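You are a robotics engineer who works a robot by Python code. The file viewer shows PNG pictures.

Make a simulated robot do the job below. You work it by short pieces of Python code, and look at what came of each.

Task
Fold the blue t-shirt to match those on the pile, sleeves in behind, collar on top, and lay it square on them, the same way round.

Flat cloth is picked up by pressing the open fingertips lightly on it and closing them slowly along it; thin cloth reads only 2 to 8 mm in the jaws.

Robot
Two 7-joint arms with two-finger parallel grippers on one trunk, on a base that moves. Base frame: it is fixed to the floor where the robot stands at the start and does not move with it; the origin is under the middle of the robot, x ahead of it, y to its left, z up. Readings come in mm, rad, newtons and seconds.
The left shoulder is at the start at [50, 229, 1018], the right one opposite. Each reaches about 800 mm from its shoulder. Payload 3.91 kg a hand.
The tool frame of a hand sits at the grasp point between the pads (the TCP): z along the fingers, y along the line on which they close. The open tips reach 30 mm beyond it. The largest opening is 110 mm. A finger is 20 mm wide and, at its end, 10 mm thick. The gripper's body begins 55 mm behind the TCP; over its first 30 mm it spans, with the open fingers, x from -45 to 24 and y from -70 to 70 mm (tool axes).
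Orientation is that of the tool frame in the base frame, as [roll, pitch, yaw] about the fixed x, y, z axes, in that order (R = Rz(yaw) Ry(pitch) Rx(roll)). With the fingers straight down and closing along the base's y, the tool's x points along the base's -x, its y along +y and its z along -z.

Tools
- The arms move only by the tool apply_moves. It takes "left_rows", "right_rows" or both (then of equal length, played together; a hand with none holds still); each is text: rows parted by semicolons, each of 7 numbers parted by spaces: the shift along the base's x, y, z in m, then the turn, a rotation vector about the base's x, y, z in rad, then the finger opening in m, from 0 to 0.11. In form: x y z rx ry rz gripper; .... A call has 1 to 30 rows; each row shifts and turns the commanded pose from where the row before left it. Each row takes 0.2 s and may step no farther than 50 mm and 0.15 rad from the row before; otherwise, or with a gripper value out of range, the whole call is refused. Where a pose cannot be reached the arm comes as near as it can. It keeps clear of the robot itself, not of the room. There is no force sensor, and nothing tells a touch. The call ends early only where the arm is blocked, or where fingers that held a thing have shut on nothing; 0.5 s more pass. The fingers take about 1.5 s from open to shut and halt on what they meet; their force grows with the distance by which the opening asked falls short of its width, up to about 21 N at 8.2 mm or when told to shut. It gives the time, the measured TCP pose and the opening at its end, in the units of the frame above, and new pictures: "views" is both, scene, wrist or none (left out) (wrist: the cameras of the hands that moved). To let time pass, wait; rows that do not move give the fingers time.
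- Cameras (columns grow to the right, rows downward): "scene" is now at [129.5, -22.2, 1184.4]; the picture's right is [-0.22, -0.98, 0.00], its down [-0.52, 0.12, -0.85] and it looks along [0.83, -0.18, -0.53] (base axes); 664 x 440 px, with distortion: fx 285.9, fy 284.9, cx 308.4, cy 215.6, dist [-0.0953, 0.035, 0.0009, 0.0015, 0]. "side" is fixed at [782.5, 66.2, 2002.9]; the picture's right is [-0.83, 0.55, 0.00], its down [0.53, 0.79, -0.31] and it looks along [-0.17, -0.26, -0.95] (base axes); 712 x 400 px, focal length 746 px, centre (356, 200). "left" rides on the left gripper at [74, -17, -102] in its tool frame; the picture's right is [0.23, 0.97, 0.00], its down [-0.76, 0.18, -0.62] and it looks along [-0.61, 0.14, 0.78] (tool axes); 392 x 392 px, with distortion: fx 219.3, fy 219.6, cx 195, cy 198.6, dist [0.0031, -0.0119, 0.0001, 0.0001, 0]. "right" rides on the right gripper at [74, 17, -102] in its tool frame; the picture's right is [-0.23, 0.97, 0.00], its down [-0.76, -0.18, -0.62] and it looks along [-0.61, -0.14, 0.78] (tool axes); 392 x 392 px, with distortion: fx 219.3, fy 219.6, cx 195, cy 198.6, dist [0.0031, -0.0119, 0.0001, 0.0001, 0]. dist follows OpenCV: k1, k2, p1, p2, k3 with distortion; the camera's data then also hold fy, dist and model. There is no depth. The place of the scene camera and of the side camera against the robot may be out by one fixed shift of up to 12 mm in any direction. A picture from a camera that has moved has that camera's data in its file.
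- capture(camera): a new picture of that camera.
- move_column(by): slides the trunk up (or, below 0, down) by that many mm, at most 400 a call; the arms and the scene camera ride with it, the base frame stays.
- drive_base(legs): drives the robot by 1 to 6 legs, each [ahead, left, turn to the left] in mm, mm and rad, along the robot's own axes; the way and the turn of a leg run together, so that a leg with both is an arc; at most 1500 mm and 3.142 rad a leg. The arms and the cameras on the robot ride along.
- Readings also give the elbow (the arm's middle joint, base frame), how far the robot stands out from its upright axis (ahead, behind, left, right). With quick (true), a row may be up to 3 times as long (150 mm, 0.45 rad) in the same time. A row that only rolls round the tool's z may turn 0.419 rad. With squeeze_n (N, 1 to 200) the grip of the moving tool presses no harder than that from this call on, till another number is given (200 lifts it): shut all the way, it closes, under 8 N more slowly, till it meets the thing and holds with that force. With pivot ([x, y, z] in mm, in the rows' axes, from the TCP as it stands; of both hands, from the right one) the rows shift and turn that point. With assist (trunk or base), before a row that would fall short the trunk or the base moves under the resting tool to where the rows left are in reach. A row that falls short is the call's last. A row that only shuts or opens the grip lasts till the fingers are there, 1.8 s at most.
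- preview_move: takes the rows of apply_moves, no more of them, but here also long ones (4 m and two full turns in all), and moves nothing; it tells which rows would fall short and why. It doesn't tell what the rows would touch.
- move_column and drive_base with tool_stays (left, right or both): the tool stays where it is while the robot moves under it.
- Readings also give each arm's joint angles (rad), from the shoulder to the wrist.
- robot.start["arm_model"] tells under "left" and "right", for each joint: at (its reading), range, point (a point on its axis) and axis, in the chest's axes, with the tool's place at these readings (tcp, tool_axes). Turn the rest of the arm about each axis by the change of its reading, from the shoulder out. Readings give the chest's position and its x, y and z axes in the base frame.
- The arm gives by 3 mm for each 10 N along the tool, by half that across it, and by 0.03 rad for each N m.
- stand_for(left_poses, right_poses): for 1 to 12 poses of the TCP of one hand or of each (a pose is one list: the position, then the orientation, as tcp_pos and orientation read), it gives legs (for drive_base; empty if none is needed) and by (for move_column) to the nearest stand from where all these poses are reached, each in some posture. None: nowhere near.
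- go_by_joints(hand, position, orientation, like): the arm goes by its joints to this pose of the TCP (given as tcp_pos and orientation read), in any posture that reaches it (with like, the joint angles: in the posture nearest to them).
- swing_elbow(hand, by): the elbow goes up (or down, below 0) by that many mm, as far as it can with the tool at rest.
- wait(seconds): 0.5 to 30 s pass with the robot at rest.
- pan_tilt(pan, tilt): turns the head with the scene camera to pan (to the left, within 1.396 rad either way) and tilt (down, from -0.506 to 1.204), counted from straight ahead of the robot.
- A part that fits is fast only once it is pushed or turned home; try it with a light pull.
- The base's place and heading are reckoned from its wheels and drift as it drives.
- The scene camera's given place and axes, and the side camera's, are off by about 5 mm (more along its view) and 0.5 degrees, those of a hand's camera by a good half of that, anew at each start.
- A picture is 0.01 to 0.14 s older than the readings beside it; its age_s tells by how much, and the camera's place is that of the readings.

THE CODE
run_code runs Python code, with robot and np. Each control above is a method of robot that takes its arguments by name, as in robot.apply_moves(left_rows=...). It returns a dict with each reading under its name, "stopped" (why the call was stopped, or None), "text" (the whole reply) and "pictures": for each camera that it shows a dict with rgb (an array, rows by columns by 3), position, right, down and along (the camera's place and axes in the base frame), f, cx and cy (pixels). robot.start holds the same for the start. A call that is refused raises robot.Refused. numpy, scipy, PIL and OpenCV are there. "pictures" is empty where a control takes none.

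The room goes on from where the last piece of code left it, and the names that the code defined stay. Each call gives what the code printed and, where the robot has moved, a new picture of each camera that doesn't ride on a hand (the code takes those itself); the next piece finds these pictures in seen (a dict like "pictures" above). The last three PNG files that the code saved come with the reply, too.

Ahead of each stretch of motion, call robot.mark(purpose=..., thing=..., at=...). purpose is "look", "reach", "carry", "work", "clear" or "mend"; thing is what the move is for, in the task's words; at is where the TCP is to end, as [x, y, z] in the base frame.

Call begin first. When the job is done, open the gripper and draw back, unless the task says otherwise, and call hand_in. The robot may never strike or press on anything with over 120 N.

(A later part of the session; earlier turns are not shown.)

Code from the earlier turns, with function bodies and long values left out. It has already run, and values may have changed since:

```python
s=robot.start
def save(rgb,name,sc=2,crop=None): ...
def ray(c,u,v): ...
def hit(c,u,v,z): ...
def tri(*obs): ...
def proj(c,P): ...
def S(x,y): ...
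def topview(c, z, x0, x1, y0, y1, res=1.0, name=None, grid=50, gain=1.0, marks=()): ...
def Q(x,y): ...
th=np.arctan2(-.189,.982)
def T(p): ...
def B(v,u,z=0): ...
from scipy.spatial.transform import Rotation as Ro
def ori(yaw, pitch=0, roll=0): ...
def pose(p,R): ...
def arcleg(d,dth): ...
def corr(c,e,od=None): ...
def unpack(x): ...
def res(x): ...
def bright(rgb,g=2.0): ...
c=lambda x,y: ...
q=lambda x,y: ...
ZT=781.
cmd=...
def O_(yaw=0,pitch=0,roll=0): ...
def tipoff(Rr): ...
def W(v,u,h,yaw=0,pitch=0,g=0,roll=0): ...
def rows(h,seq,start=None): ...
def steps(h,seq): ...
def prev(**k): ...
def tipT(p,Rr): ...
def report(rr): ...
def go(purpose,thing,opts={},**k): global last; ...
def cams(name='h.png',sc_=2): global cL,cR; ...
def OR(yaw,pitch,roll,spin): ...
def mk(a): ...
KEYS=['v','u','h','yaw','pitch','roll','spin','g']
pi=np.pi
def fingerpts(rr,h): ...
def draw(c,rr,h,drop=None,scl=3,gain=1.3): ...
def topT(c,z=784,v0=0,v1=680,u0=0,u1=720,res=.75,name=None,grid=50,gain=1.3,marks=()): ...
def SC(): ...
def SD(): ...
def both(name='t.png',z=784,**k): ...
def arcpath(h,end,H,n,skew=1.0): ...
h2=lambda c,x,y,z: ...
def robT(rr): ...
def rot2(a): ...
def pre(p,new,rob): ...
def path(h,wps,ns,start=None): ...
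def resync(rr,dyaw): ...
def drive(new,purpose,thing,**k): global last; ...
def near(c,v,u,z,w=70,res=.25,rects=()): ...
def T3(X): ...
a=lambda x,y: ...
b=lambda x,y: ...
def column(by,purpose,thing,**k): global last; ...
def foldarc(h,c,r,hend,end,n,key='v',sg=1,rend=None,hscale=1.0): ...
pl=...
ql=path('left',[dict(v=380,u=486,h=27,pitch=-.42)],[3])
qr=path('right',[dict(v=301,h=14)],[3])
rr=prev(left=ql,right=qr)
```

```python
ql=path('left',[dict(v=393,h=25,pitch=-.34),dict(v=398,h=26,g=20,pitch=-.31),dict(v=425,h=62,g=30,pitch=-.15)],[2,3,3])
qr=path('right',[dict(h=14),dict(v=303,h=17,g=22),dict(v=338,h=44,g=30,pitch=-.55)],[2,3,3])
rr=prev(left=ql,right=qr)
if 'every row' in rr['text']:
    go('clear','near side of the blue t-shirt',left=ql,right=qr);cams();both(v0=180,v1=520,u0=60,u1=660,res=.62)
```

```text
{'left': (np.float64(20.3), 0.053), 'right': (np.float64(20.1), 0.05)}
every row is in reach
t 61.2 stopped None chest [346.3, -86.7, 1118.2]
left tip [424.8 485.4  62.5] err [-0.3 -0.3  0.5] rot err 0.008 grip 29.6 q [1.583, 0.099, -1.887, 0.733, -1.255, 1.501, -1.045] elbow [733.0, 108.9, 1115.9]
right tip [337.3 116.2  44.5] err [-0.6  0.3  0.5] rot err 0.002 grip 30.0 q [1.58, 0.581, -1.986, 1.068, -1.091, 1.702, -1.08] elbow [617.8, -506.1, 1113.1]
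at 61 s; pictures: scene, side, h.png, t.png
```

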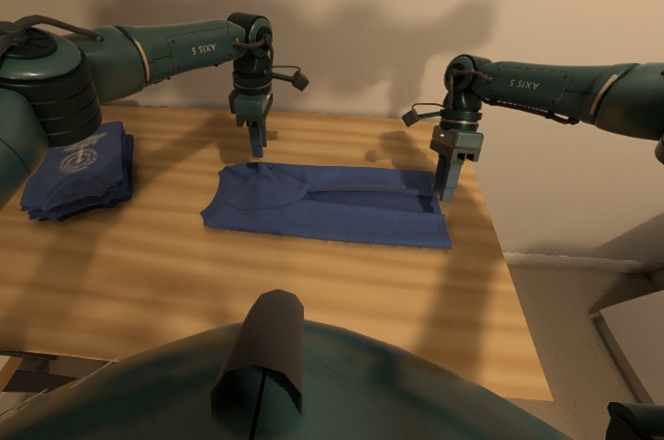

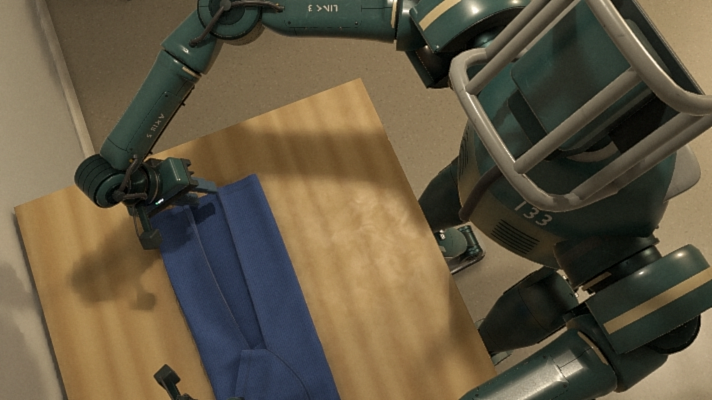

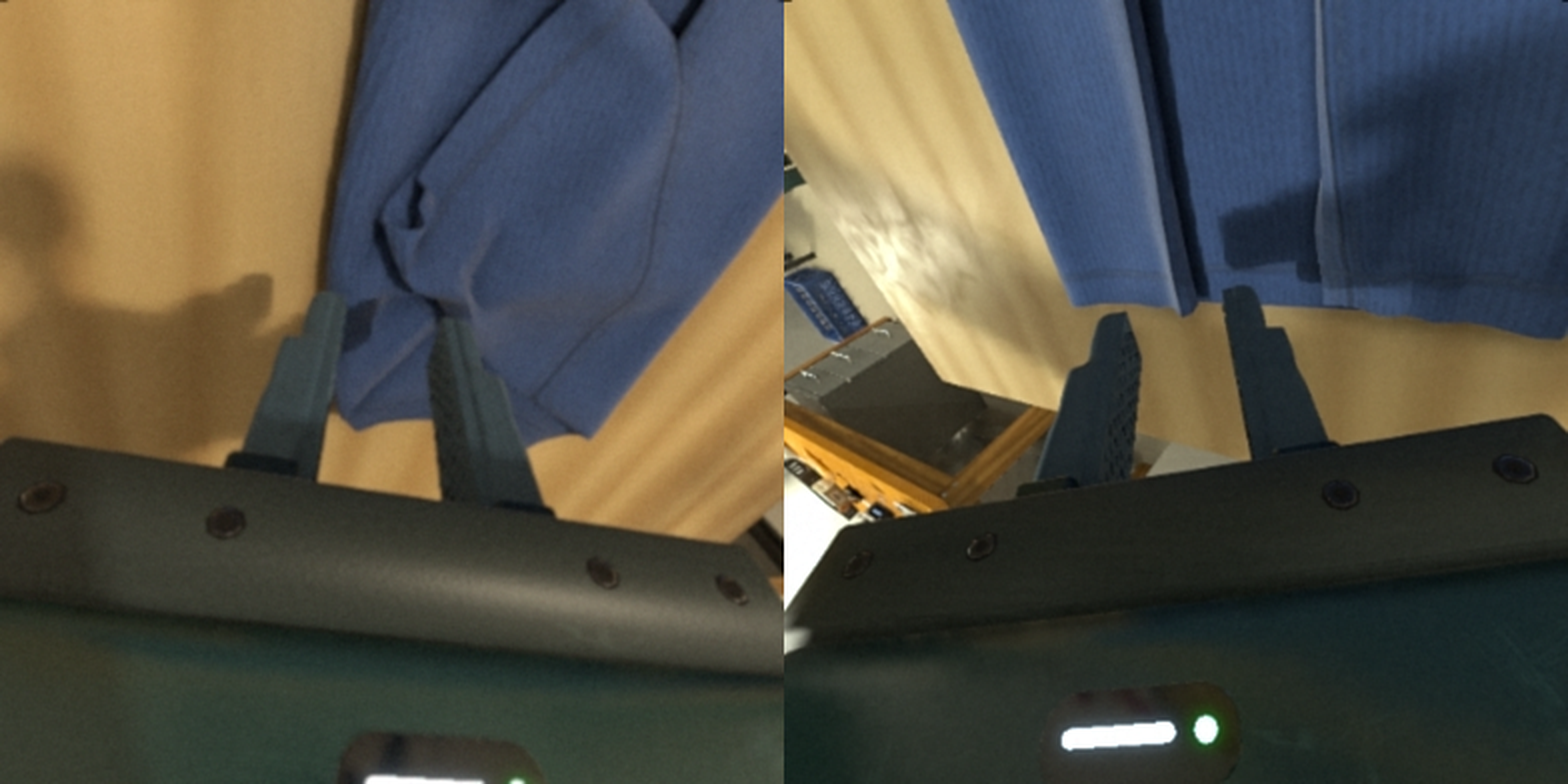

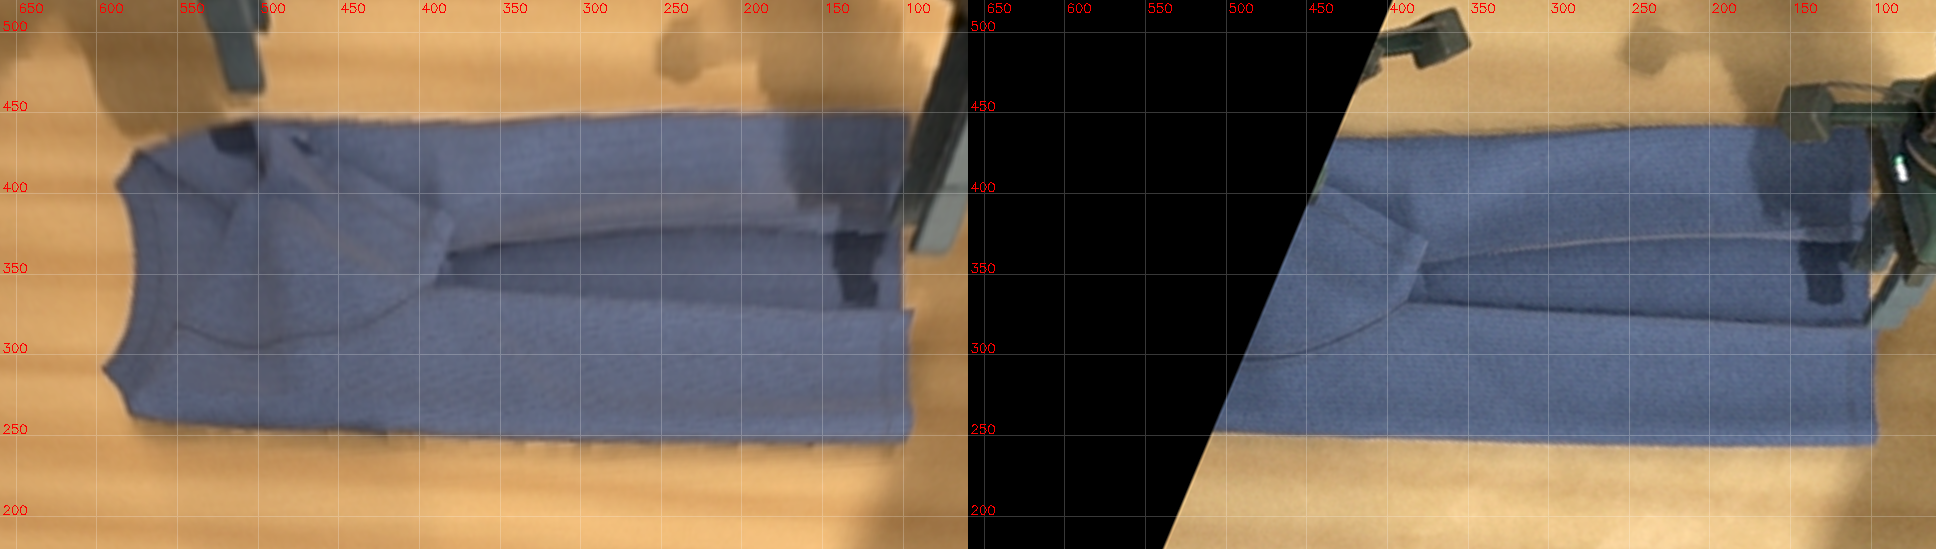

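```python
c3=SC();save(bright(c3['rgb']),'a.png',8,(10,110,150,235))
topT(c3,837,190,560,700,1080,.4,'b.png',gain=2.0)
AM=s['arm_model']
def fk(h,q):
    m=AM[h];Rm=np.eye(3);t=np.zeros(3);pts=[];axs=[]
    for i in range(7):
        p=Rm@np.array(m['point'][i])+t;a=Rm@np.array(m['axis'][i]);pts.append(p);axs.append(a)
        Ri=Ro.from_rotvec(a/np.linalg.norm(a)*(q[i]-m['at'][i])).as_matrix();Rm=Ri@Rm;t=Ri@(t-p)+p
    return Rm@np.array(m['tcp'])+t,Rm@np.array(m['tool_axes']).T,np.array(pts),np.array(axs)
for h in cmd:
    p,M,_,_=fk(h,last[h+'_joint angles']);A=np.array(last['chest axes']).T
    print(h,A@p+last['chest position'],last[h+'_tcp_pos'],np.abs(A@M-Ro.from_euler('xyz',last[h+'_orientation']).as_matrix()).max())
```

```text
left [939.0413954  -65.37129769 873.09724334] [939.3, -65.2, 873.2] 0.0015932304048819623
right [ 794.55483257 -413.70872932  850.88841874] [794.6, -413.6, 851.1] 0.0011225196968547568
at 61 s; pictures: a.png, b.png
```

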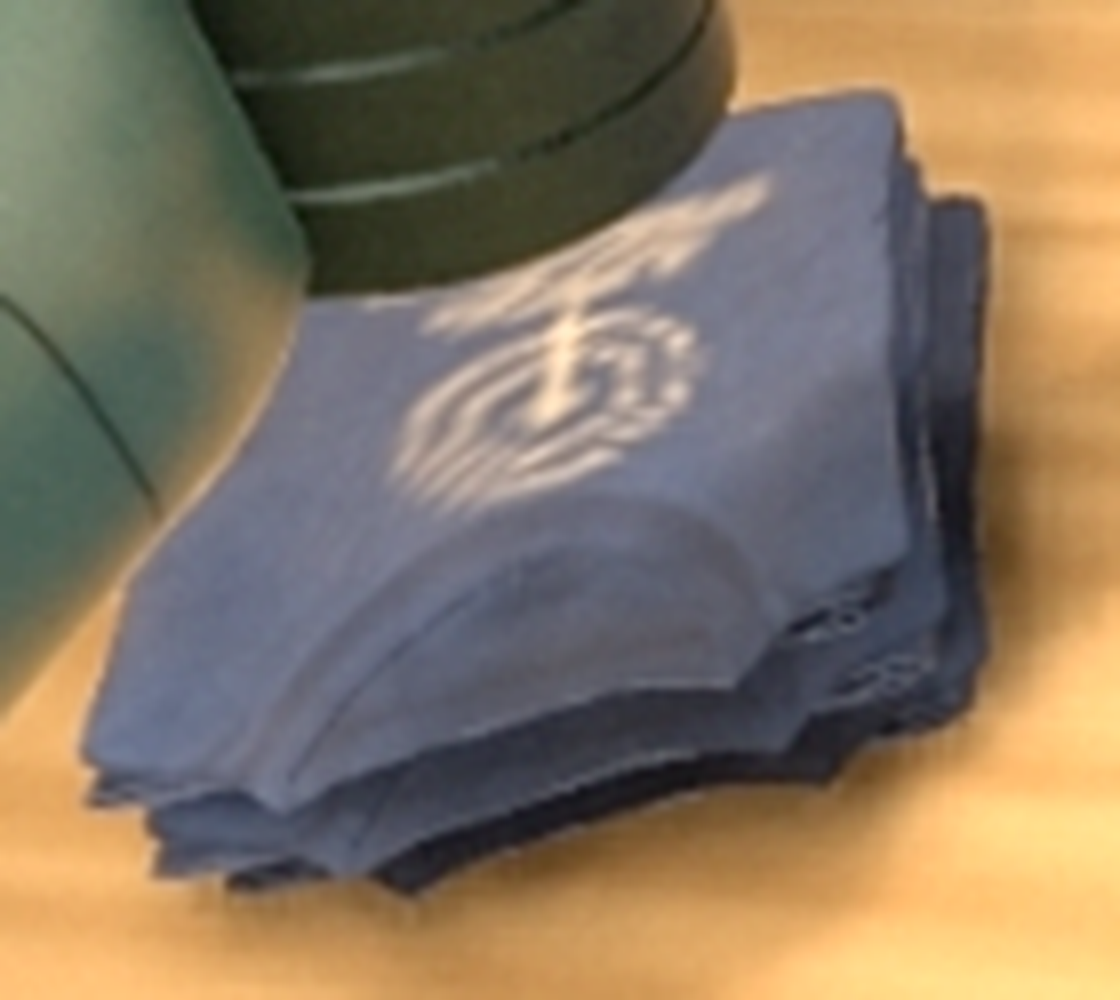

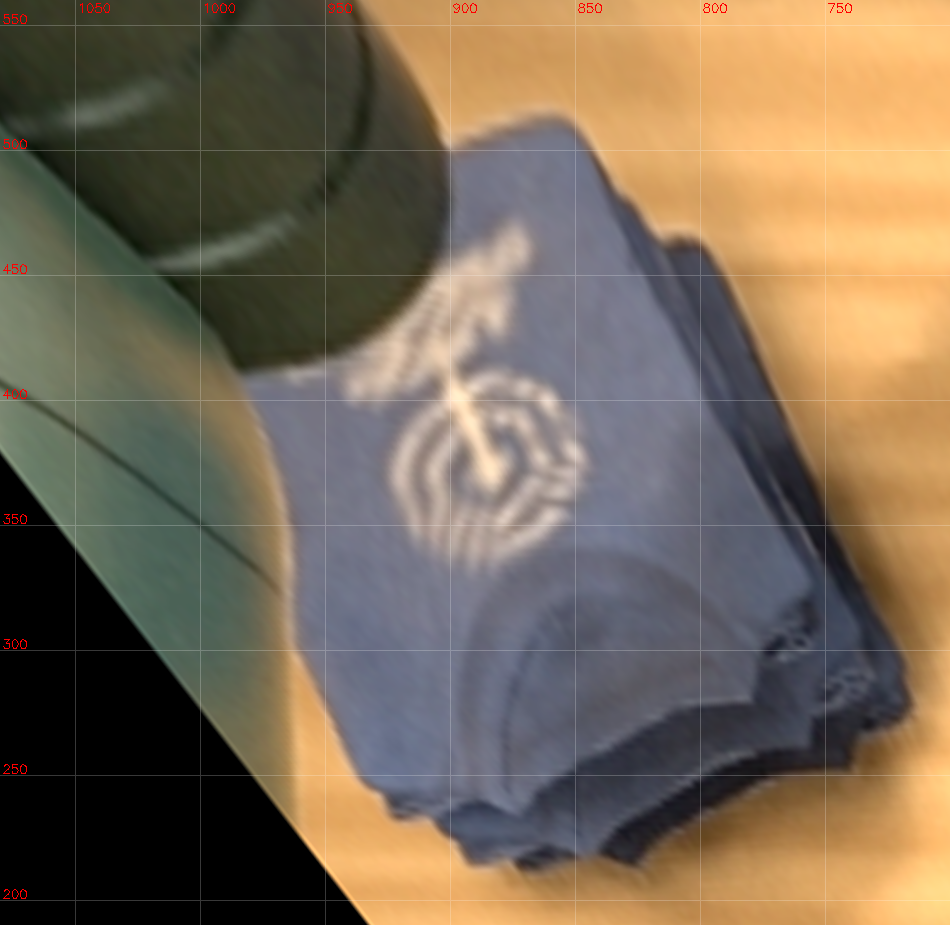

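```python
np.set_printoptions(precision=3,suppress=True,linewidth=170)
for h in cmd:
    p,M,pts,axs=fk(h,np.zeros(7));print(h,p,'\n',M,'\n',pts.round(1).tolist(),'\n',axs.round(3).tolist())
```

```text
left [  49.984  229.062 -800.093] 
 [[-1. -0.  0.]
 [-0.  1. -0.]
 [-0. -0. -1.]] 
 [[50.0, 164.6, 0.0], [50.0, 229.0, 0.0], [50.0, 229.1, -93.0], [70.0, 229.1, -310.0], [50.1, 229.0, -406.0], [50.0, 229.1, -610.1], [50.0, 229.1, -665.1]] 
 [[0.0, -1.0, 0.0], [1.0, 0.0, 0.0], [-0.0, -0.0, 1.0], [0.0, -1.0, 0.0], [-0.0, -0.0, 1.0], [0.0, -1.0, -0.0], [-0.0, 0.0, 1.0]]
right [  49.967 -229.198 -800.063] 
 [[-1. -0. -0.]
 [-0.  1. -0.]
 [ 0. -0. -1.]] 
 [[50.0, -164.6, 0.0], [50.0, -229.0, 0.0], [50.0, -229.1, -93.0], [70.0, -229.1, -310.1], [50.0, -229.2, -406.1], [50.1, -229.2, -610.1], [50.0, -229.2, -665.1]] 
 [[0.0, -1.0, 0.0], [-1.0, 0.0, 0.0], [-0.0, -0.0, -1.0], [0.0, -1.0, 0.0], [-0.0, 0.0, -1.0], [0.0, -1.0, 0.0], [-0.0, -0.0, -1.0]]
at 61 s; pictures: none, as the robot has not moved
```

```python
RNG=np.array(AM['left']['range']);R0=np.diag([-1.,1,-1])
from scipy.optimize import brentq
def w0(q4): return np.array([20,0,-310.])+Ro.from_euler('y',-q4).apply([-20,0,-300.])
def ikall(h,p,M,nsw=72):
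    sg=1 if h=='left' else -1;S_=np.array([50,229.*sg,0]);Wr=p-190*M[:,2];d=np.linalg.norm(Wr-S_)
    if d>np.linalg.norm(w0(.3)) or d<np.linalg.norm(w0(2.5)): return None
    q4=brentq(lambda q:np.linalg.norm(w0(q))-d,.3,2.5);n=(Wr-S_)/d;a=w0(q4)/d
    ax=np.cross(a,n);Ra=Ro.from_rotvec(ax/np.linalg.norm(ax)*np.arccos(np.clip(a@n,-1,1)))
    R3=Ro.from_rotvec(np.linspace(0,2*pi,nsw,endpoint=False)[:,None]*n)*Ra
    e=R3.as_euler('YXZ');q123=np.c_[-e[:,0],sg*e[:,1],sg*e[:,2]]
    q123[:,0]=np.where(q123[:,0]<-2,q123[:,0]+2*pi,q123[:,0])
    Rw=(R3*Ro.from_euler('y',-q4)).inv()*Ro.from_matrix(M@R0.T);e=Rw.as_euler('ZYZ')
    wrap=lambda x:(x+pi)%(2*pi)-pi
    A=np.c_[q123,np.full(nsw,q4),sg*e[:,0],-e[:,1],sg*e[:,2]];Bq=A.copy();Bq[:,4]=wrap(A[:,4]+pi);Bq[:,6]=wrap(A[:,6]+pi);Bq[:,5]*=-1
    El=S_+R3.apply([20,0,-310.]);return np.r_[A,Bq],np.r_[El,El],Wr,S_
def tochest(w,st,zc):
    o=B(st[0],st[1],zc);A=Ro.from_euler('z',th+st[2]).as_matrix();return A.T@(w['p']-o),A.T@w['R'].as_matrix()
def handsph(h,p,M):
    sg=1 if h=='left' else -1
    L_=[(0,0,-190,52),(0,0,-150,46),(0,0,-120,44),(0,-38,-82,28),(0,38,-82,28),(0,0,-82,28),(-27,0,-78,21),(76,-17*sg,-106,25),(50,-10*sg,-135,14),(0,0,-30,20),(0,0,15,16)]
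    L_=np.array(L_,float);return p+L_[:,:3]@M.T,L_[:,3]
TORSO=(np.array([[0,0,-110],[0,0,-50],[0,0,10],[40,0,210.]]),np.array([130,150,145,160.]))
def armsph(S_,El,Wr):
    t1=np.array([.35,.55,.75,1.]);t2=np.array([.2,.4,.6,.8])
    return np.r_[S_+t1[:,None]*(El-S_),El+t2[:,None]*(Wr-El)],np.array([55,52,50,58,45,42,40,40.])
def clr(a,b): return (np.linalg.norm(a[0][:,None]-b[0][None],axis=-1)-a[1][:,None]-b[1][None]).min()
def cands(h,w,st,zc,branch=1):
    p,M=tochest(w,st,zc);r_=ikall(h,p,M)
    if r_ is None: return []
    Q,El,Wr,S_=r_;mg=np.minimum(Q-RNG[:,0],RNG[:,1]-Q).min(1);hs=handsph(h,p,M);o=[]
    for q,e,m in zip(Q,El,mg):
        if m<.02 or q[5]*branch<0: continue
        a=armsph(S_,e,Wr);c=min(clr(a,TORSO),clr(hs,TORSO),(a[0][:,2]-a[1]+zc-ZT).min()-20)
        if c>0:o.append(dict(q=q,e=e,m=m,c=c,a=a,hs=hs))
    return o
def pair(wl,wr,st,zc,bl=1,br=1,verbose=False):
    A=cands('left',wl,st,zc,bl);Bq=cands('right',wr,st,zc,br);best=(-999,)
    if not A or not Bq: return ('none',len(A),len(Bq))
    hh=clr(A[0]['hs'],Bq[0]['hs'])
    for a in A:
        for b in Bq:
            c=min(a['c'],b['c'],clr(a['a'],b['a']),clr(a['a'],b['hs']),clr(a['hs'],b['a']));m=min(a['m'],b['m'])
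            sc_=min(c/150,m)
            if sc_>best[0]:best=(sc_,c,m,a,b)
    if verbose: print(' L',best[3]['q'],best[3]['e'].round(),'\n R',best[4]['q'],best[4]['e'].round())
    return ('clr %.0f'%best[1],'marg %.2f'%best[2],'hands %.0f'%hh)
def K(v,u,h,yaw=0,pitch=0,roll=0,spin=0,g=0): return mk([v,u,h,yaw,pitch,roll,spin,g])
cs_=cands('left',cmd['left'],robT(last),1118);print(min(cs_,key=lambda c:np.abs(c['q']-last['left_joint angles']).sum())['q'],last['left_joint angles'])
for st in[(-148,350,.07),(-148,350,-.15),(-170,320,-.1),(-170,310,0),(-170,330,-.25)]:
  for pl,pr2 in[(.3,0),(.6,.2)]:
    print(st,pl,pr2,[pair(K(265,115,0,pitch=pl,spin=sl_),K(425,115,0,pitch=pr2,spin=sr_),st,1118) for sl_,sr_ in[(pi,-pi),(0,-pi),(0,0)]])
```

```text
[ 1.573  0.115 -1.855  0.744 -1.281  1.51  -1.042] [1.583, 0.099, -1.887, 0.733, -1.255, 1.501, -1.045]
(-148, 350, 0.07) 0.3 0 [('none', 0, 35), ('none', 0, 35), ('none', 0, 35)]
(-148, 350, 0.07) 0.6 0.2 [('none', 0, 29), ('none', 0, 29), ('none', 0, 29)]
(-148, 350, -0.15) 0.3 0 [('clr 23', 'marg 0.08', 'hands 50'), ('clr 23', 'marg 0.08', 'hands 88'), ('clr 23', 'marg 0.08', 'hands 39')]
(-148, 350, -0.15) 0.6 0.2 [('clr 29', 'marg 0.08', 'hands 68'), ('clr 29', 'marg 0.08', 'hands 110'), ('clr 29', 'marg 0.08', 'hands 55')]
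(-170, 320, -0.1) 0.3 0 [('clr 18', 'marg 0.12', 'hands 50'), ('clr 18', 'marg 0.12', 'hands 88'), ('clr 18', 'marg 0.12', 'hands 39')]
(-170, 320, -0.1) 0.6 0.2 [('clr 35', 'marg 0.13', 'hands 68'), ('clr 35', 'marg 0.13', 'hands 110'), ('clr 35', 'marg 0.13', 'hands 55')]
(-170, 310, 0) 0.3 0 [('clr 27', 'marg 0.03', 'hands 50'), ('clr 27', 'marg 0.03', 'hands 88'), ('clr 27', 'marg 0.03', 'hands 39')]
(-170, 310, 0) 0.6 0.2 [('clr 26', 'marg 0.05', 'hands 68'), ('clr 26', 'marg 0.05', 'hands 110'), ('clr 26', 'marg 0.05', 'hands 55')]
(-170, 330, -0.25) 0.3 0 [('none', 22, 0), ('none', 22, 0), ('none', 22, 0)]
(-170, 330, -0.25) 0.6 0.2 [('clr 45', 'marg 0.27', 'hands 68'), ('clr 45', 'marg 0.27', 'hands 110'), ('clr 42', 'marg 0.27', 'hands 55')]
at 61 s; pictures: none, as the robot has not moved
```

```python
d_=SD();topT(d_,780,-450,150,0,750,.6,'a.png',gain=2.0)
save(bright(d_['rgb'],2),'b.png',4,(390,100,640,400))
save(bright(cR['rgb'],2),'c.png',3)
```

```text
at 61 s; pictures: a.png, b.png, c.png
```

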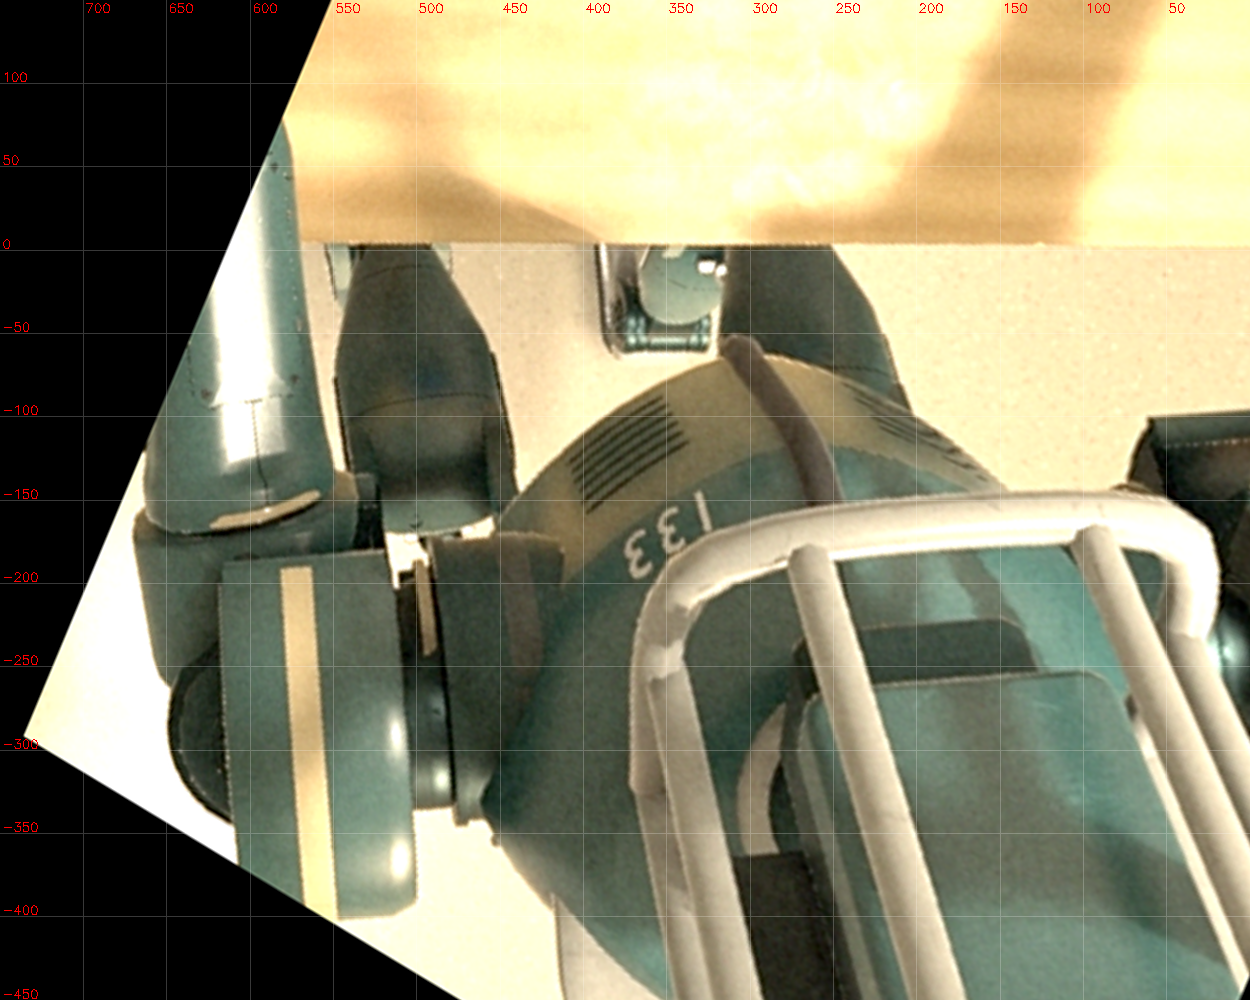

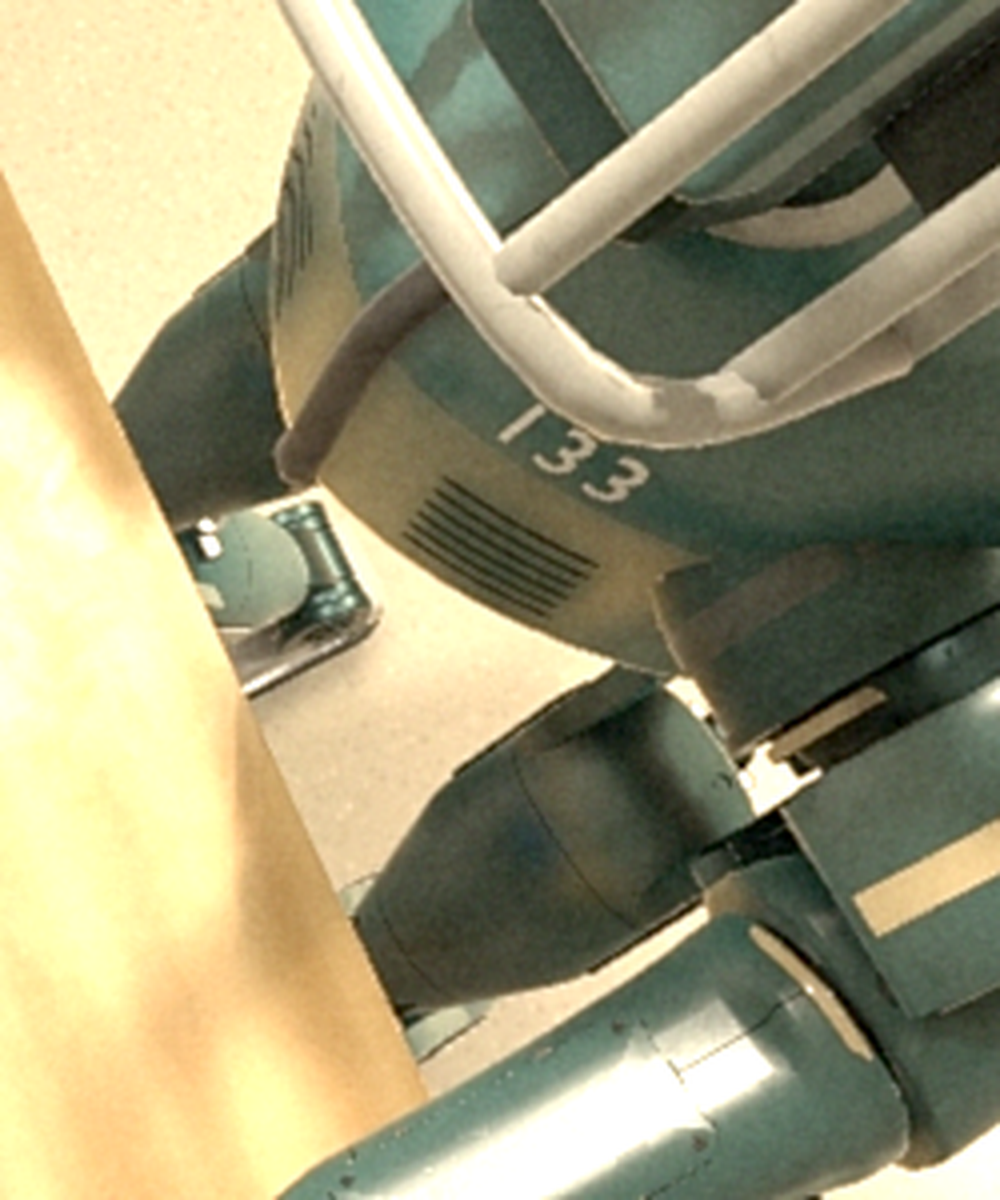

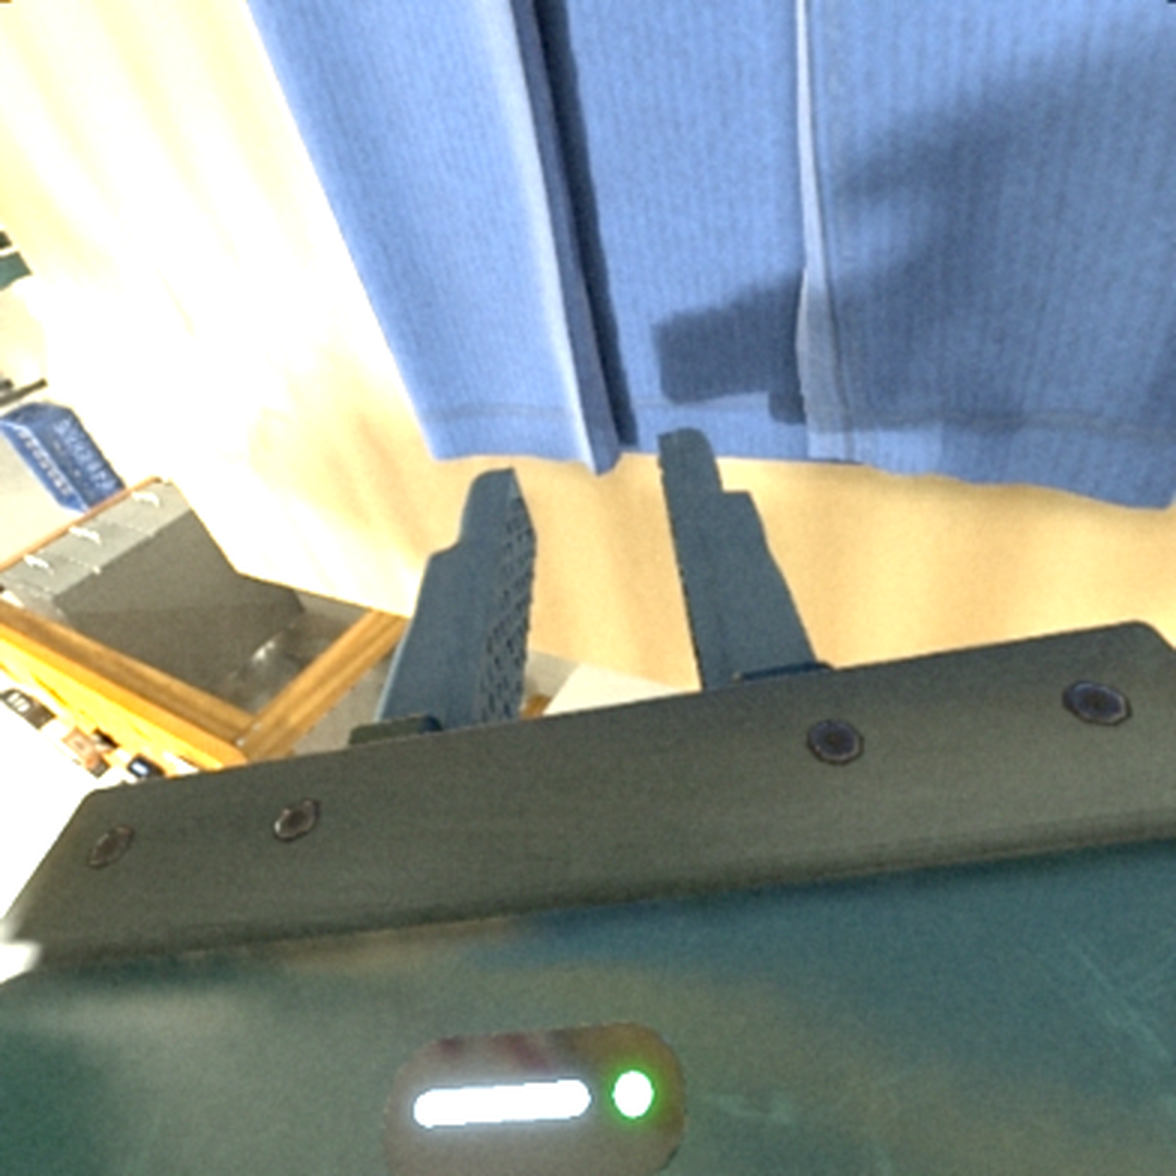

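```python
PA=np.radians(25);pa=np.array([np.cos(PA),np.sin(PA)]);pb=np.array([-np.sin(PA),np.cos(PA)]);PC=np.array([287,846.5])  # middle of the pile's shoulder line
YW=PA-pi/2
def pilepose(s_,h,roll,sl_,sr_,half=72,sp=.12):
    a=PC+pa*s_+pb*half;b=PC+pa*s_-pb*half
    return K(*a,h,YW,sp,roll,sl_),K(*b,h,YW,-sp,roll,sr_)
def keys(sl_,sr_):
    return dict(lay=(K(268,555,25,0,.45,-.5,sl_),K(420,555,25,0,.2,-.5,sr_)),pick=(K(270,570,0,0,.45,-.12,sl_),K(415,570,0,0,.2,-.12,sr_)),
      touch=pilepose(205,285,.9,sl_,sr_),mid=pilepose(110,190,.9,sl_,sr_),end=pilepose(25,72,.9,sl_,sr_))
for st in[(-160,530,.25),(-160,530,.45)]:
  for sl_,sr_,bl,br in[(pi,-pi,1,1),(pi,-pi,1,-1),(0,-pi,1,1),(0,0,1,1),(0,0,-1,1)]:
    print(st,round(sl_,1),round(sr_,1),bl,br)
    print('   ',{k:pair(*v,st,1118,bl,br) for k,v in keys(sl_,sr_).items()})
```

```text
(-160, 530, 0.25) 3.1 -3.1 1 1
    {'lay': ('clr 37', 'marg 0.30', 'hands 32'), 'pick': ('clr 56', 'marg 0.41', 'hands 31'), 'touch': ('none', 29, 0), 'mid': ('clr 57', 'marg 0.23', 'hands 11'), 'end': ('none', 0, 14)}
(-160, 530, 0.25) 3.1 -3.1 1 -1
    {'lay': ('clr 37', 'marg 0.30', 'hands 32'), 'pick': ('clr 56', 'marg 0.41', 'hands 31'), 'touch': ('none', 29, 0), 'mid': ('clr 61', 'marg 0.29', 'hands 11'), 'end': ('none', 0, 30)}
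(-160, 530, 0.25) 0 -3.1 1 1
    {'lay': ('clr 64', 'marg 0.39', 'hands 83'), 'pick': ('clr 85', 'marg 0.59', 'hands 78'), 'touch': ('none', 29, 0), 'mid': ('clr 57', 'marg 0.23', 'hands 49'), 'end': ('none', 0, 14)}
(-160, 530, 0.25) 0 0 1 1
    {'lay': ('clr 64', 'marg 0.39', 'hands 33'), 'pick': ('clr 85', 'marg 0.59', 'hands 24'), 'touch': ('none', 29, 0), 'mid': ('clr 61', 'marg 0.29', 'hands 11'), 'end': ('none', 0, 18)}
(-160, 530, 0.25) 0 0 -1 1
    {'lay': ('clr 64', 'marg 0.39', 'hands 33'), 'pick': ('clr 85', 'marg 0.59', 'hands 24'), 'touch': ('none', 38, 0), 'mid': ('clr 53', 'marg 0.29', 'hands 11'), 'end': ('clr 61', 'marg 0.31', 'hands 11')}
(-160, 530, 0.45) 3.1 -3.1 1 1
    {'lay': ('clr 47', 'marg 0.37', 'hands 32'), 'pick': ('clr 63', 'marg 0.41', 'hands 31'), 'touch': ('clr 68', 'marg 0.36', 'hands 11'), 'mid': ('clr 64', 'marg 0.18', 'hands 11'), 'end': ('clr 63', 'marg 0.10', 'hands 11')}
(-160, 530, 0.45) 3.1 -3.1 1 -1
    {'lay': ('clr 47', 'marg 0.37', 'hands 32'), 'pick': ('clr 63', 'marg 0.41', 'hands 31'), 'touch': ('clr 68', 'marg 0.36', 'hands 11'), 'mid': ('clr 88', 'marg 0.57', 'hands 11'), 'end': ('clr 63', 'marg 0.10', 'hands 11')}
(-160, 530, 0.45) 0 -3.1 1 1
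    {'lay': ('clr 68', 'marg 0.45', 'hands 83'), 'pick': ('clr 63', 'marg 0.41', 'hands 78'), 'touch': ('clr 68', 'marg 0.36', 'hands 49'), 'mid': ('clr 64', 'marg 0.18', 'hands 49'), 'end': ('clr 63', 'marg 0.10', 'hands 49')}
(-160, 530, 0.45) 0 0 1 1
    {'lay': ('clr 68', 'marg 0.45', 'hands 33'), 'pick': ('clr 63', 'marg 0.41', 'hands 24'), 'touch': ('clr 68', 'marg 0.36', 'hands 11'), 'mid': ('clr 75', 'marg 0.36', 'hands 11'), 'end': ('clr 63', 'marg 0.10', 'hands 11')}
(-160, 530, 0.45) 0 0 -1 1
    {'lay': ('clr 68', 'marg 0.45', 'hands 33'), 'pick': ('clr 63', 'marg 0.41', 'hands 24'), 'touch': ('clr 66', 'marg 0.36', 'hands 11'), 'mid': ('clr 86', 'marg 0.56', 'hands 11'), 'end': ('clr 64', 'marg 0.37', 'hands 11')}
at 61 s; pictures: none, as the robot has not moved
```

```python
st=(-160,530,.45)
for sl_,sr_ in[(0,-pi),(pi,0)]:
  print('=====',sl_,sr_)
  for k,v in keys(sl_,sr_).items():
    for h,w in zip(('left','right'),v):
        c_=cands(h,w,st,1118);c_.sort(key=lambda c:c['e'][2])
        print(k,h,len(c_))
        for c in [c_[i] for i in sorted({0,len(c_)//3,2*len(c_)//3,len(c_)-1})] if c_ else []: print('      ',c['q'].round(2),c['e'].round())
```

```text
===== 0 -3.141592653589793
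lay left 26
       [ 0.57 -0.06 -0.89  1.67 -2.5   1.41 -2.64] [ 226.  196. -254.]
       [ 1.03  0.16 -1.4   1.67 -2.16  1.03 -2.26] [ 316.  258. -158.]
       [ 1.59  0.08 -2.02  1.67 -1.91  0.5  -1.89] [361. 234.  -3.]
       [ 2.02 -0.3  -2.53  1.67  2.23  0.09  0.8 ] [321. 128. 113.]
lay right 18
       [ 0.74 -0.26  0.03  1.18  2.34  1.97  0.36] [ 267. -149. -208.]
       [ 1.34  0.38 -1.58  1.18 -2.06  1.83  1.31] [ 338. -325.  -68.]
       [ 1.63  0.3  -2.12  1.18 -1.62  1.55  1.38] [ 351. -304.    8.]
       [ 1.81  0.14 -2.52  1.18 -1.25  1.3   1.35] [ 354. -260.   57.]
pick left 24
       [ 0.62 -0.13 -1.06  1.61 -2.84  1.58 -2.44] [ 235.  171. -243.]
       [ 1.09  0.   -1.53  1.61 -2.41  1.32 -2.  ] [ 326.  210. -142.]
       [ 1.57 -0.1  -2.01  1.61 -2.08  0.92 -1.65] [357. 181.  -8.]
       [ 1.93 -0.35 -2.37  1.61 -1.85  0.51 -1.39] [323. 110.  88.]
pick right 26
       [ 0.6  -0.16  0.02  1.44  2.77  1.91  0.38] [ 240. -179. -240.]
       [ 0.87  0.45 -0.85  1.44 -2.49  1.81  1.09] [ 277. -350. -175.]
       [ 1.43  0.59 -1.74  1.44 -1.89  1.38  1.39] [ 315. -385.  -42.]
       [ 1.86  0.36 -2.48  1.44 -1.37  0.92  1.42] [ 337. -325.   68.]
touch left 26
       [ 1.19 -0.32  0.3   1.15  2.84  1.38  1.5 ] [333. 139. -92.]
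       [ 1.41  0.35 -0.93  1.15 -2.43  1.22  2.24] [344. 322. -37.]
       [ 1.84  0.44 -1.78  1.15 -1.91  0.87  2.52] [329. 344.  73.]
       [ 2.17  0.25 -2.49  1.15 -1.34  0.49  2.55] [309. 293. 159.]
touch right 23
       [ 1.44 -0.16 -0.79  0.77 -2.81  1.24  2.34] [ 353. -165.  -25.]
       [ 1.64 -0.05 -1.34  0.77 -2.32  1.12  2.55] [ 357. -193.   25.]
       [ 1.89 -0.08 -1.97  0.77 -1.75  0.88  2.69] [ 344. -187.   90.]
       [ 2.07 -0.22 -2.52  0.77 -1.16  0.65  2.65] [ 322. -151.  129.]
mid left 17
       [ 0.83  0.31 -0.49  1.7  -2.83  1.45  2.16] [ 282.  313. -188.]
       [ 1.06  0.56 -0.89  1.7  -2.61  1.31  2.47] [ 293.  379. -123.]
       [ 1.5   0.7  -1.51  1.7  -2.39  1.07  2.81] [300. 413. -17.]
       [ 2.18  0.42 -2.49  1.7  -2.24  0.57 -2.86] [295. 345. 152.]
mid right 15
       [ 0.79 -0.37 -0.36  1.41  2.81  1.42  2.06] [ 267. -110. -188.]
       [ 1.39  0.17 -1.36  1.41 -2.6   1.33  2.9 ] [ 355. -261.  -50.]
       [ 2.03  0.01 -2.25  1.41 -2.04  0.82 -2.87] [ 334. -216.  126.]
       [ 2.18 -0.15 -2.51  1.41 -1.87  0.61 -2.74] [ 309. -170.  161.]
end left 9
       [ 0.89  0.76 -1.18  1.97 -2.84  1.17  2.84] [ 239.  430. -142.]
       [ 1.58  0.75 -2.02  1.97 -2.77  0.99 -2.89] [289. 427.  -5.]
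       [ 1.81  0.63 -2.32  1.97 -2.77  0.91 -2.64] [305. 399.  49.]
       [ 1.93  0.52 -2.48  1.97 -2.79  0.86 -2.46] [313. 373.  81.]
end right 14
       [ 1.32  0.23 -1.69  1.68 -2.76  1.35 -2.98] [ 346. -281.  -79.]
       [ 1.57  0.16 -1.98  1.68 -2.6   1.23 -2.73] [ 359. -262.   -8.]
       [ 1.84 -0.01 -2.3   1.68 -2.43  1.03 -2.44] [ 352. -211.   69.]
       [ 2.01 -0.2  -2.52  1.68 -2.34  0.85 -2.2 ] [ 330. -156.  113.]
===== 3.141592653589793 0
lay left 26
       [ 0.57 -0.06 -0.89  1.67 -2.5   1.41  0.5 ] [ 226.  196. -254.]
       [ 1.03  0.16 -1.4   1.67 -2.16  1.03  0.88] [ 316.  258. -158.]
       [ 1.59  0.08 -2.02  1.67 -1.91  0.5   1.26] [361. 234.  -3.]
       [ 2.02 -0.3  -2.53  1.67  2.23  0.09 -2.34] [321. 128. 113.]
lay right 18
       [ 0.74 -0.26  0.03  1.18  2.34  1.97 -2.78] [ 267. -149. -208.]
       [ 1.34  0.38 -1.58  1.18 -2.06  1.83 -1.84] [ 338. -325.  -68.]
       [ 1.63  0.3  -2.12  1.18 -1.62  1.55 -1.76] [ 351. -304.    8.]
       [ 1.81  0.14 -2.52  1.18 -1.25  1.3  -1.79] [ 354. -260.   57.]
pick left 24
       [ 0.62 -0.13 -1.06  1.61 -2.84  1.58  0.7 ] [ 235.  171. -243.]
       [ 1.09  0.   -1.53  1.61 -2.41  1.32  1.14] [ 326.  210. -142.]
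       [ 1.57 -0.1  -2.01  1.61 -2.08  0.92  1.49] [357. 181.  -8.]
       [ 1.93 -0.35 -2.37  1.61 -1.85  0.51  1.75] [323. 110.  88.]
pick right 26
       [ 0.6  -0.16  0.02  1.44  2.77  1.91 -2.76] [ 240. -179. -240.]
       [ 0.87  0.45 -0.85  1.44 -2.49  1.81 -2.05] [ 277. -350. -175.]
       [ 1.43  0.59 -1.74  1.44 -1.89  1.38 -1.76] [ 315. -385.  -42.]
       [ 1.86  0.36 -2.48  1.44 -1.37  0.92 -1.73] [ 337. -325.   68.]
touch left 26
       [ 1.19 -0.32  0.3   1.15  2.84  1.38 -1.64] [333. 139. -92.]
       [ 1.41  0.35 -0.93  1.15 -2.43  1.22 -0.9 ] [344. 322. -37.]
       [ 1.84  0.44 -1.78  1.15 -1.91  0.87 -0.63] [329. 344.  73.]
       [ 2.17  0.25 -2.49  1.15 -1.34  0.49 -0.59] [309. 293. 159.]
touch right 23
       [ 1.44 -0.16 -0.79  0.77 -2.81  1.24 -0.8 ] [ 353. -165.  -25.]
       [ 1.64 -0.05 -1.34  0.77 -2.32  1.12 -0.59] [ 357. -193.   25.]
       [ 1.89 -0.08 -1.97  0.77 -1.75  0.88 -0.45] [ 344. -187.   90.]
       [ 2.07 -0.22 -2.52  0.77 -1.16  0.65 -0.49] [ 322. -151.  129.]
mid left 22
       [ 0.83  0.31 -0.49  1.7  -2.83  1.45 -0.98] [ 282.  313. -188.]
       [ 1.18  0.63 -1.08  1.7  -2.53  1.24 -0.56] [296. 397. -90.]
       [ 1.75  0.68 -1.84  1.7  -2.31  0.93 -0.16] [300. 409.  39.]
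       [ 2.18  0.42 -2.49  1.7  -2.24  0.57  0.28] [295. 345. 152.]
mid right 22
       [ 0.79 -0.37 -0.36  1.41  2.81  1.42 -1.08] [ 267. -110. -188.]
       [ 1.51  0.18 -1.52  1.41 -2.49  1.27 -0.14] [ 358. -265.  -19.]
       [ 1.89  0.1  -2.05  1.41 -2.16  0.97  0.16] [ 348. -242.   88.]
       [ 2.18 -0.15 -2.51  1.41 -1.87  0.61  0.4 ] [ 309. -170.  161.]
end left 13
       [ 0.89  0.76 -1.18  1.97 -2.84  1.17 -0.3 ] [ 239.  430. -142.]
       [ 1.29  0.81 -1.67  1.97 -2.78  1.07  0.01] [270. 439. -64.]
       [ 1.67  0.71 -2.13  1.97 -2.77  0.97  0.33] [295. 419.  13.]
       [ 1.93  0.52 -2.48  1.97 -2.79  0.86  0.68] [313. 373.  81.]
end right 15
       [ 1.25  0.24 -1.62  1.68 -2.8   1.37  0.1 ] [ 340. -282.  -96.]
       [ 1.57  0.16 -1.98  1.68 -2.6   1.23  0.41] [ 359. -262.   -8.]
       [ 1.84 -0.01 -2.3   1.68 -2.43  1.03  0.7 ] [ 352. -211.   69.]
       [ 2.01 -0.2  -2.52  1.68 -2.34  0.85  0.94] [ 330. -156.  113.]
at 61 s; pictures: none, as the robot has not moved
```

```python
def OR(yaw,pitch,roll,spin):
    return Ro.from_euler('z',th+yaw)*Ro.from_euler('x',roll)*Ro.from_euler('y',-pitch)*Ro.from_euler('z',spin)*Ro.from_matrix(np.diag([-1.,1,-1]))
def hc(wl,wr): return round(clr(handsph('left',wl['p'],wl['R'].as_matrix()),handsph('right',wr['p'],wr['R'].as_matrix())))
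for d in(130,145,158):
    print(d,{(a,b):hc(K(270,100,0,0,a,0,pi),K(270+d,100,0,0,b,0,0)) for a,b in[(.8,.15),(.9,.15),(.8,0),(.6,-.2),(.45,-.45),(.55,-.45),(.4,-.3)]})
for st in[(-150,330,-.15),(-150,320,-.1),(-150,335,-.22),(-135,325,-.15)]:
  for pl,pr2 in[(.8,0),(.85,.15),(.7,-.05)]:
    print(st,pl,pr2,pair(K(270,115,0,pitch=pl,spin=pi),K(425,115,0,pitch=pr2,spin=0),st,1118),pair(K(270,335,225,pitch=pl,roll=-.2,spin=pi),K(425,335,225,pitch=pr2,roll=-.2,spin=0),st,1118))
```

```text
130 {(0.8, 0.15): 38, (0.9, 0.15): 51, (0.8, 0): 44, (0.6, -0.2): 29, (0.45, -0.45): 43, (0.55, -0.45): 59, (0.4, -0.3): 12}
145 {(0.8, 0.15): 52, (0.9, 0.15): 66, (0.8, 0): 59, (0.6, -0.2): 44, (0.45, -0.45): 58, (0.55, -0.45): 74, (0.4, -0.3): 27}
158 {(0.8, 0.15): 65, (0.9, 0.15): 78, (0.8, 0): 71, (0.6, -0.2): 57, (0.45, -0.45): 71, (0.55, -0.45): 87, (0.4, -0.3): 40}
(-150, 330, -0.15) 0.8 0 ('clr 34', 'marg 0.12', 'hands 68') ('none', 21, 0)
(-150, 330, -0.15) 0.85 0.15 ('clr 33', 'marg 0.10', 'hands 69') ('none', 20, 0)
(-150, 330, -0.15) 0.7 -0.05 ('clr 36', 'marg 0.14', 'hands 56') ('none', 21, 0)
(-150, 320, -0.1) 0.8 0 ('clr 32', 'marg 0.10', 'hands 68') ('none', 21, 0)
(-150, 320, -0.1) 0.85 0.15 ('clr 31', 'marg 0.09', 'hands 69') ('none', 21, 0)
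(-150, 320, -0.1) 0.7 -0.05 ('clr 34', 'marg 0.12', 'hands 56') ('none', 22, 0)
(-150, 335, -0.22) 0.8 0 ('clr 41', 'marg 0.16', 'hands 68') ('none', 20, 0)
(-150, 335, -0.22) 0.85 0.15 ('clr 39', 'marg 0.15', 'hands 69') ('none', 19, 0)
(-150, 335, -0.22) 0.7 -0.05 ('clr 31', 'marg 0.18', 'hands 56') ('none', 19, 0)
(-135, 325, -0.15) 0.8 0 ('clr 35', 'marg 0.12', 'hands 68') ('none', 19, 0)
(-135, 325, -0.15) 0.85 0.15 ('clr 33', 'marg 0.11', 'hands 69') ('none', 18, 0)
(-135, 325, -0.15) 0.7 -0.05 ('clr 36', 'marg 0.15', 'hands 56') ('none', 20, 0)
at 61 s; pictures: none, as the robot has not moved
```

```python
def pp(s_,h,roll,pl,pr2,half=68):
    a=PC+pa*s_+pb*half;b=PC+pa*s_-pb*half
    return K(*a,h,YW,pl,roll,pi),K(*b,h,YW,pr2,roll,0)
for st in[(-140,560,.2),(-140,560,.28),(-150,545,.35)]:
  for pl,pr2 in[(.75,0),(.6,-.2)]:
    ks=dict(lay=(K(270,555,28,0,.8,-.45,pi),K(424,555,28,0,.15,-.45,0)),pick=(K(280,570,0,0,pl,-.12,pi),K(412,570,0,0,pr2,-.12,0)),lift=(K(280,560,290,0,pl,.3,pi),K(412,560,290,0,pr2,.3,0)),
      touch=pp(205,285,1.1,pl,pr2),mid=pp(110,190,1.,pl,pr2),end=pp(25,72,.9,pl,pr2))
    print(st,pl,pr2,{k:pair(*v,st,1118) for k,v in ks.items()})
print()
for u_ in(340,370,400,430):
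    w=(K(270,u_,130,0,.8,-.45,pi),K(424,u_,130,0,.15,0,0))
    print(u_,[pair(*w,st,1118) for st in[(-140,325,-.1),(-140,440,.07),(-140,560,.24)]])
```

```text
(-140, 560, 0.2) 0.75 0 {'lay': ('none', 0, 22), 'pick': ('clr 69', 'marg 0.29', 'hands 39'), 'lift': ('clr 50', 'marg 0.33', 'hands 39'), 'touch': ('clr 44', 'marg 0.11', 'hands 42'), 'mid': ('clr 51', 'marg 0.31', 'hands 42'), 'end': ('clr 45', 'marg 0.30', 'hands 42')}
(-140, 560, 0.2) 0.6 -0.2 {'lay': ('none', 0, 22), 'pick': ('clr 77', 'marg 0.45', 'hands 31'), 'lift': ('clr 59', 'marg 0.32', 'hands 31'), 'touch': ('clr 56', 'marg 0.23', 'hands 39'), 'mid': ('clr 72', 'marg 0.40', 'hands 38'), 'end': ('clr 54', 'marg 0.28', 'hands 37')}
(-140, 560, 0.28) 0.75 0 {'lay': ('none', 0, 18), 'pick': ('clr 64', 'marg 0.29', 'hands 39'), 'lift': ('clr 52', 'marg 0.27', 'hands 39'), 'touch': ('clr 59', 'marg 0.26', 'hands 42'), 'mid': ('clr 63', 'marg 0.40', 'hands 42'), 'end': ('clr 52', 'marg 0.34', 'hands 42')}
(-140, 560, 0.28) 0.6 -0.2 {'lay': ('none', 0, 18), 'pick': ('clr 72', 'marg 0.41', 'hands 31'), 'lift': ('clr 53', 'marg 0.24', 'hands 31'), 'touch': ('clr 70', 'marg 0.37', 'hands 39'), 'mid': ('clr 70', 'marg 0.45', 'hands 38'), 'end': ('clr 45', 'marg 0.27', 'hands 37')}
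(-150, 545, 0.35) 0.75 0 {'lay': ('none', 0, 21), 'pick': ('clr 63', 'marg 0.29', 'hands 39'), 'lift': ('clr 54', 'marg 0.25', 'hands 39'), 'touch': ('clr 63', 'marg 0.30', 'hands 42'), 'mid': ('clr 70', 'marg 0.43', 'hands 42'), 'end': ('clr 65', 'marg 0.38', 'hands 42')}
(-150, 545, 0.35) 0.6 -0.2 {'lay': ('none', 0, 21), 'pick': ('clr 71', 'marg 0.42', 'hands 31'), 'lift': ('clr 50', 'marg 0.22', 'hands 31'), 'touch': ('clr 74', 'marg 0.42', 'hands 39'), 'mid': ('clr 76', 'marg 0.47', 'hands 38'), 'end': ('clr 42', 'marg 0.28', 'hands 37')}

340 [('clr 41', 'marg 0.05', 'hands 75'), ('clr 59', 'marg 0.39', 'hands 75'), ('none', 0, 18)]
370 [('none', 0, 23), ('clr 57', 'marg 0.38', 'hands 75'), ('clr 30', 'marg 0.05', 'hands 75')]
400 [('none', 0, 3), ('clr 59', 'marg 0.30', 'hands 75'), ('clr 42', 'marg 0.15', 'hands 75')]
430 [('none', 0, 0), ('clr 64', 'marg 0.23', 'hands 75'), ('clr 54', 'marg 0.24', 'hands 75')]
at 61 s; pictures: none, as the robot has not moved
```

```python
st=(-145,555,.28)
for pl in(.8,.65,.5):
    print(pl,[(ro,pair(K(270,555,28,0,pl,ro,pi),K(424,555,28,0,pl-.7,-.45,0),st,1118)) for ro in(-.6,-.45,-.3,-.15)])
for pl,pr2,ro in[(.7,.15,-.2),(.6,.1,-.2),(.6,.1,-.35)]:
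  for u_ in(350,375,400):
    w=(K(270,u_,130,0,pl,ro,pi),K(424,u_,130,0,pr2,0,0))
    print(pl,pr2,ro,u_,[pair(*w,st,1118) for st in[(-145,335,-.08),(-145,555,.22)]])
for st in[(-145,335,-.08),(-145,335,-.15),(-145,315,-.08)]:
    print(st,[pair(K(270,115,0,pitch=pl,spin=pi),K(425,115,0,pitch=pr2,spin=0),st,1118) for pl,pr2 in[(.7,.1),(.6,0),(.55,0)]])
```

```text
0.8 [(-0.6, ('none', 0, 18)), (-0.45, ('none', 0, 18)), (-0.3, ('clr 54', 'marg 0.18', 'hands 65')), (-0.15, ('clr 63', 'marg 0.28', 'hands 71'))]
0.65 [(-0.6, ('clr 74', 'marg 0.11', 'hands 50')), (-0.45, ('clr 77', 'marg 0.20', 'hands 48')), (-0.3, ('clr 70', 'marg 0.35', 'hands 51')), (-0.15, ('clr 73', 'marg 0.41', 'hands 59'))]
0.5 [(-0.6, ('clr 62', 'marg 0.34', 'hands 40')), (-0.45, ('clr 74', 'marg 0.34', 'hands 37')), (-0.3, ('clr 74', 'marg 0.34', 'hands 40')), (-0.15, ('clr 65', 'marg 0.34', 'hands 49'))]
0.7 0.15 -0.2 350 [('clr 52', 'marg 0.18', 'hands 50'), ('none', 0, 18)]
0.7 0.15 -0.2 375 [('clr 47', 'marg 0.13', 'hands 50'), ('none', 0, 17)]
0.7 0.15 -0.2 400 [('clr 41', 'marg 0.08', 'hands 50'), ('clr 36', 'marg 0.07', 'hands 50')]
0.6 0.1 -0.2 350 [('clr 56', 'marg 0.22', 'hands 37'), ('none', 0, 17)]
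0.6 0.1 -0.2 375 [('clr 51', 'marg 0.17', 'hands 37'), ('none', 0, 17)]
0.6 0.1 -0.2 400 [('clr 38', 'marg 0.05', 'hands 37'), ('clr 39', 'marg 0.08', 'hands 37')]
0.6 0.1 -0.35 350 [('clr 51', 'marg 0.17', 'hands 46'), ('none', 0, 17)]
0.6 0.1 -0.35 375 [('clr 29', 'marg 0.13', 'hands 46'), ('clr 39', 'marg 0.09', 'hands 46')]
0.6 0.1 -0.35 400 [('clr 17', 'marg 0.05', 'hands 46'), ('clr 47', 'marg 0.17', 'hands 46')]
(-145, 335, -0.08) [('clr 24', 'marg 0.05', 'hands 49'), ('clr 26', 'marg 0.05', 'hands 38'), ('clr 27', 'marg 0.05', 'hands 31')]
(-145, 335, -0.15) [('clr 34', 'marg 0.12', 'hands 49'), ('clr 35', 'marg 0.13', 'hands 38'), ('clr 36', 'marg 0.13', 'hands 31')]
(-145, 315, -0.08) [('clr 33', 'marg 0.11', 'hands 49'), ('clr 32', 'marg 0.12', 'hands 38'), ('clr 34', 'marg 0.13', 'hands 31')]
at 61 s; pictures: none, as the robot has not moved
```

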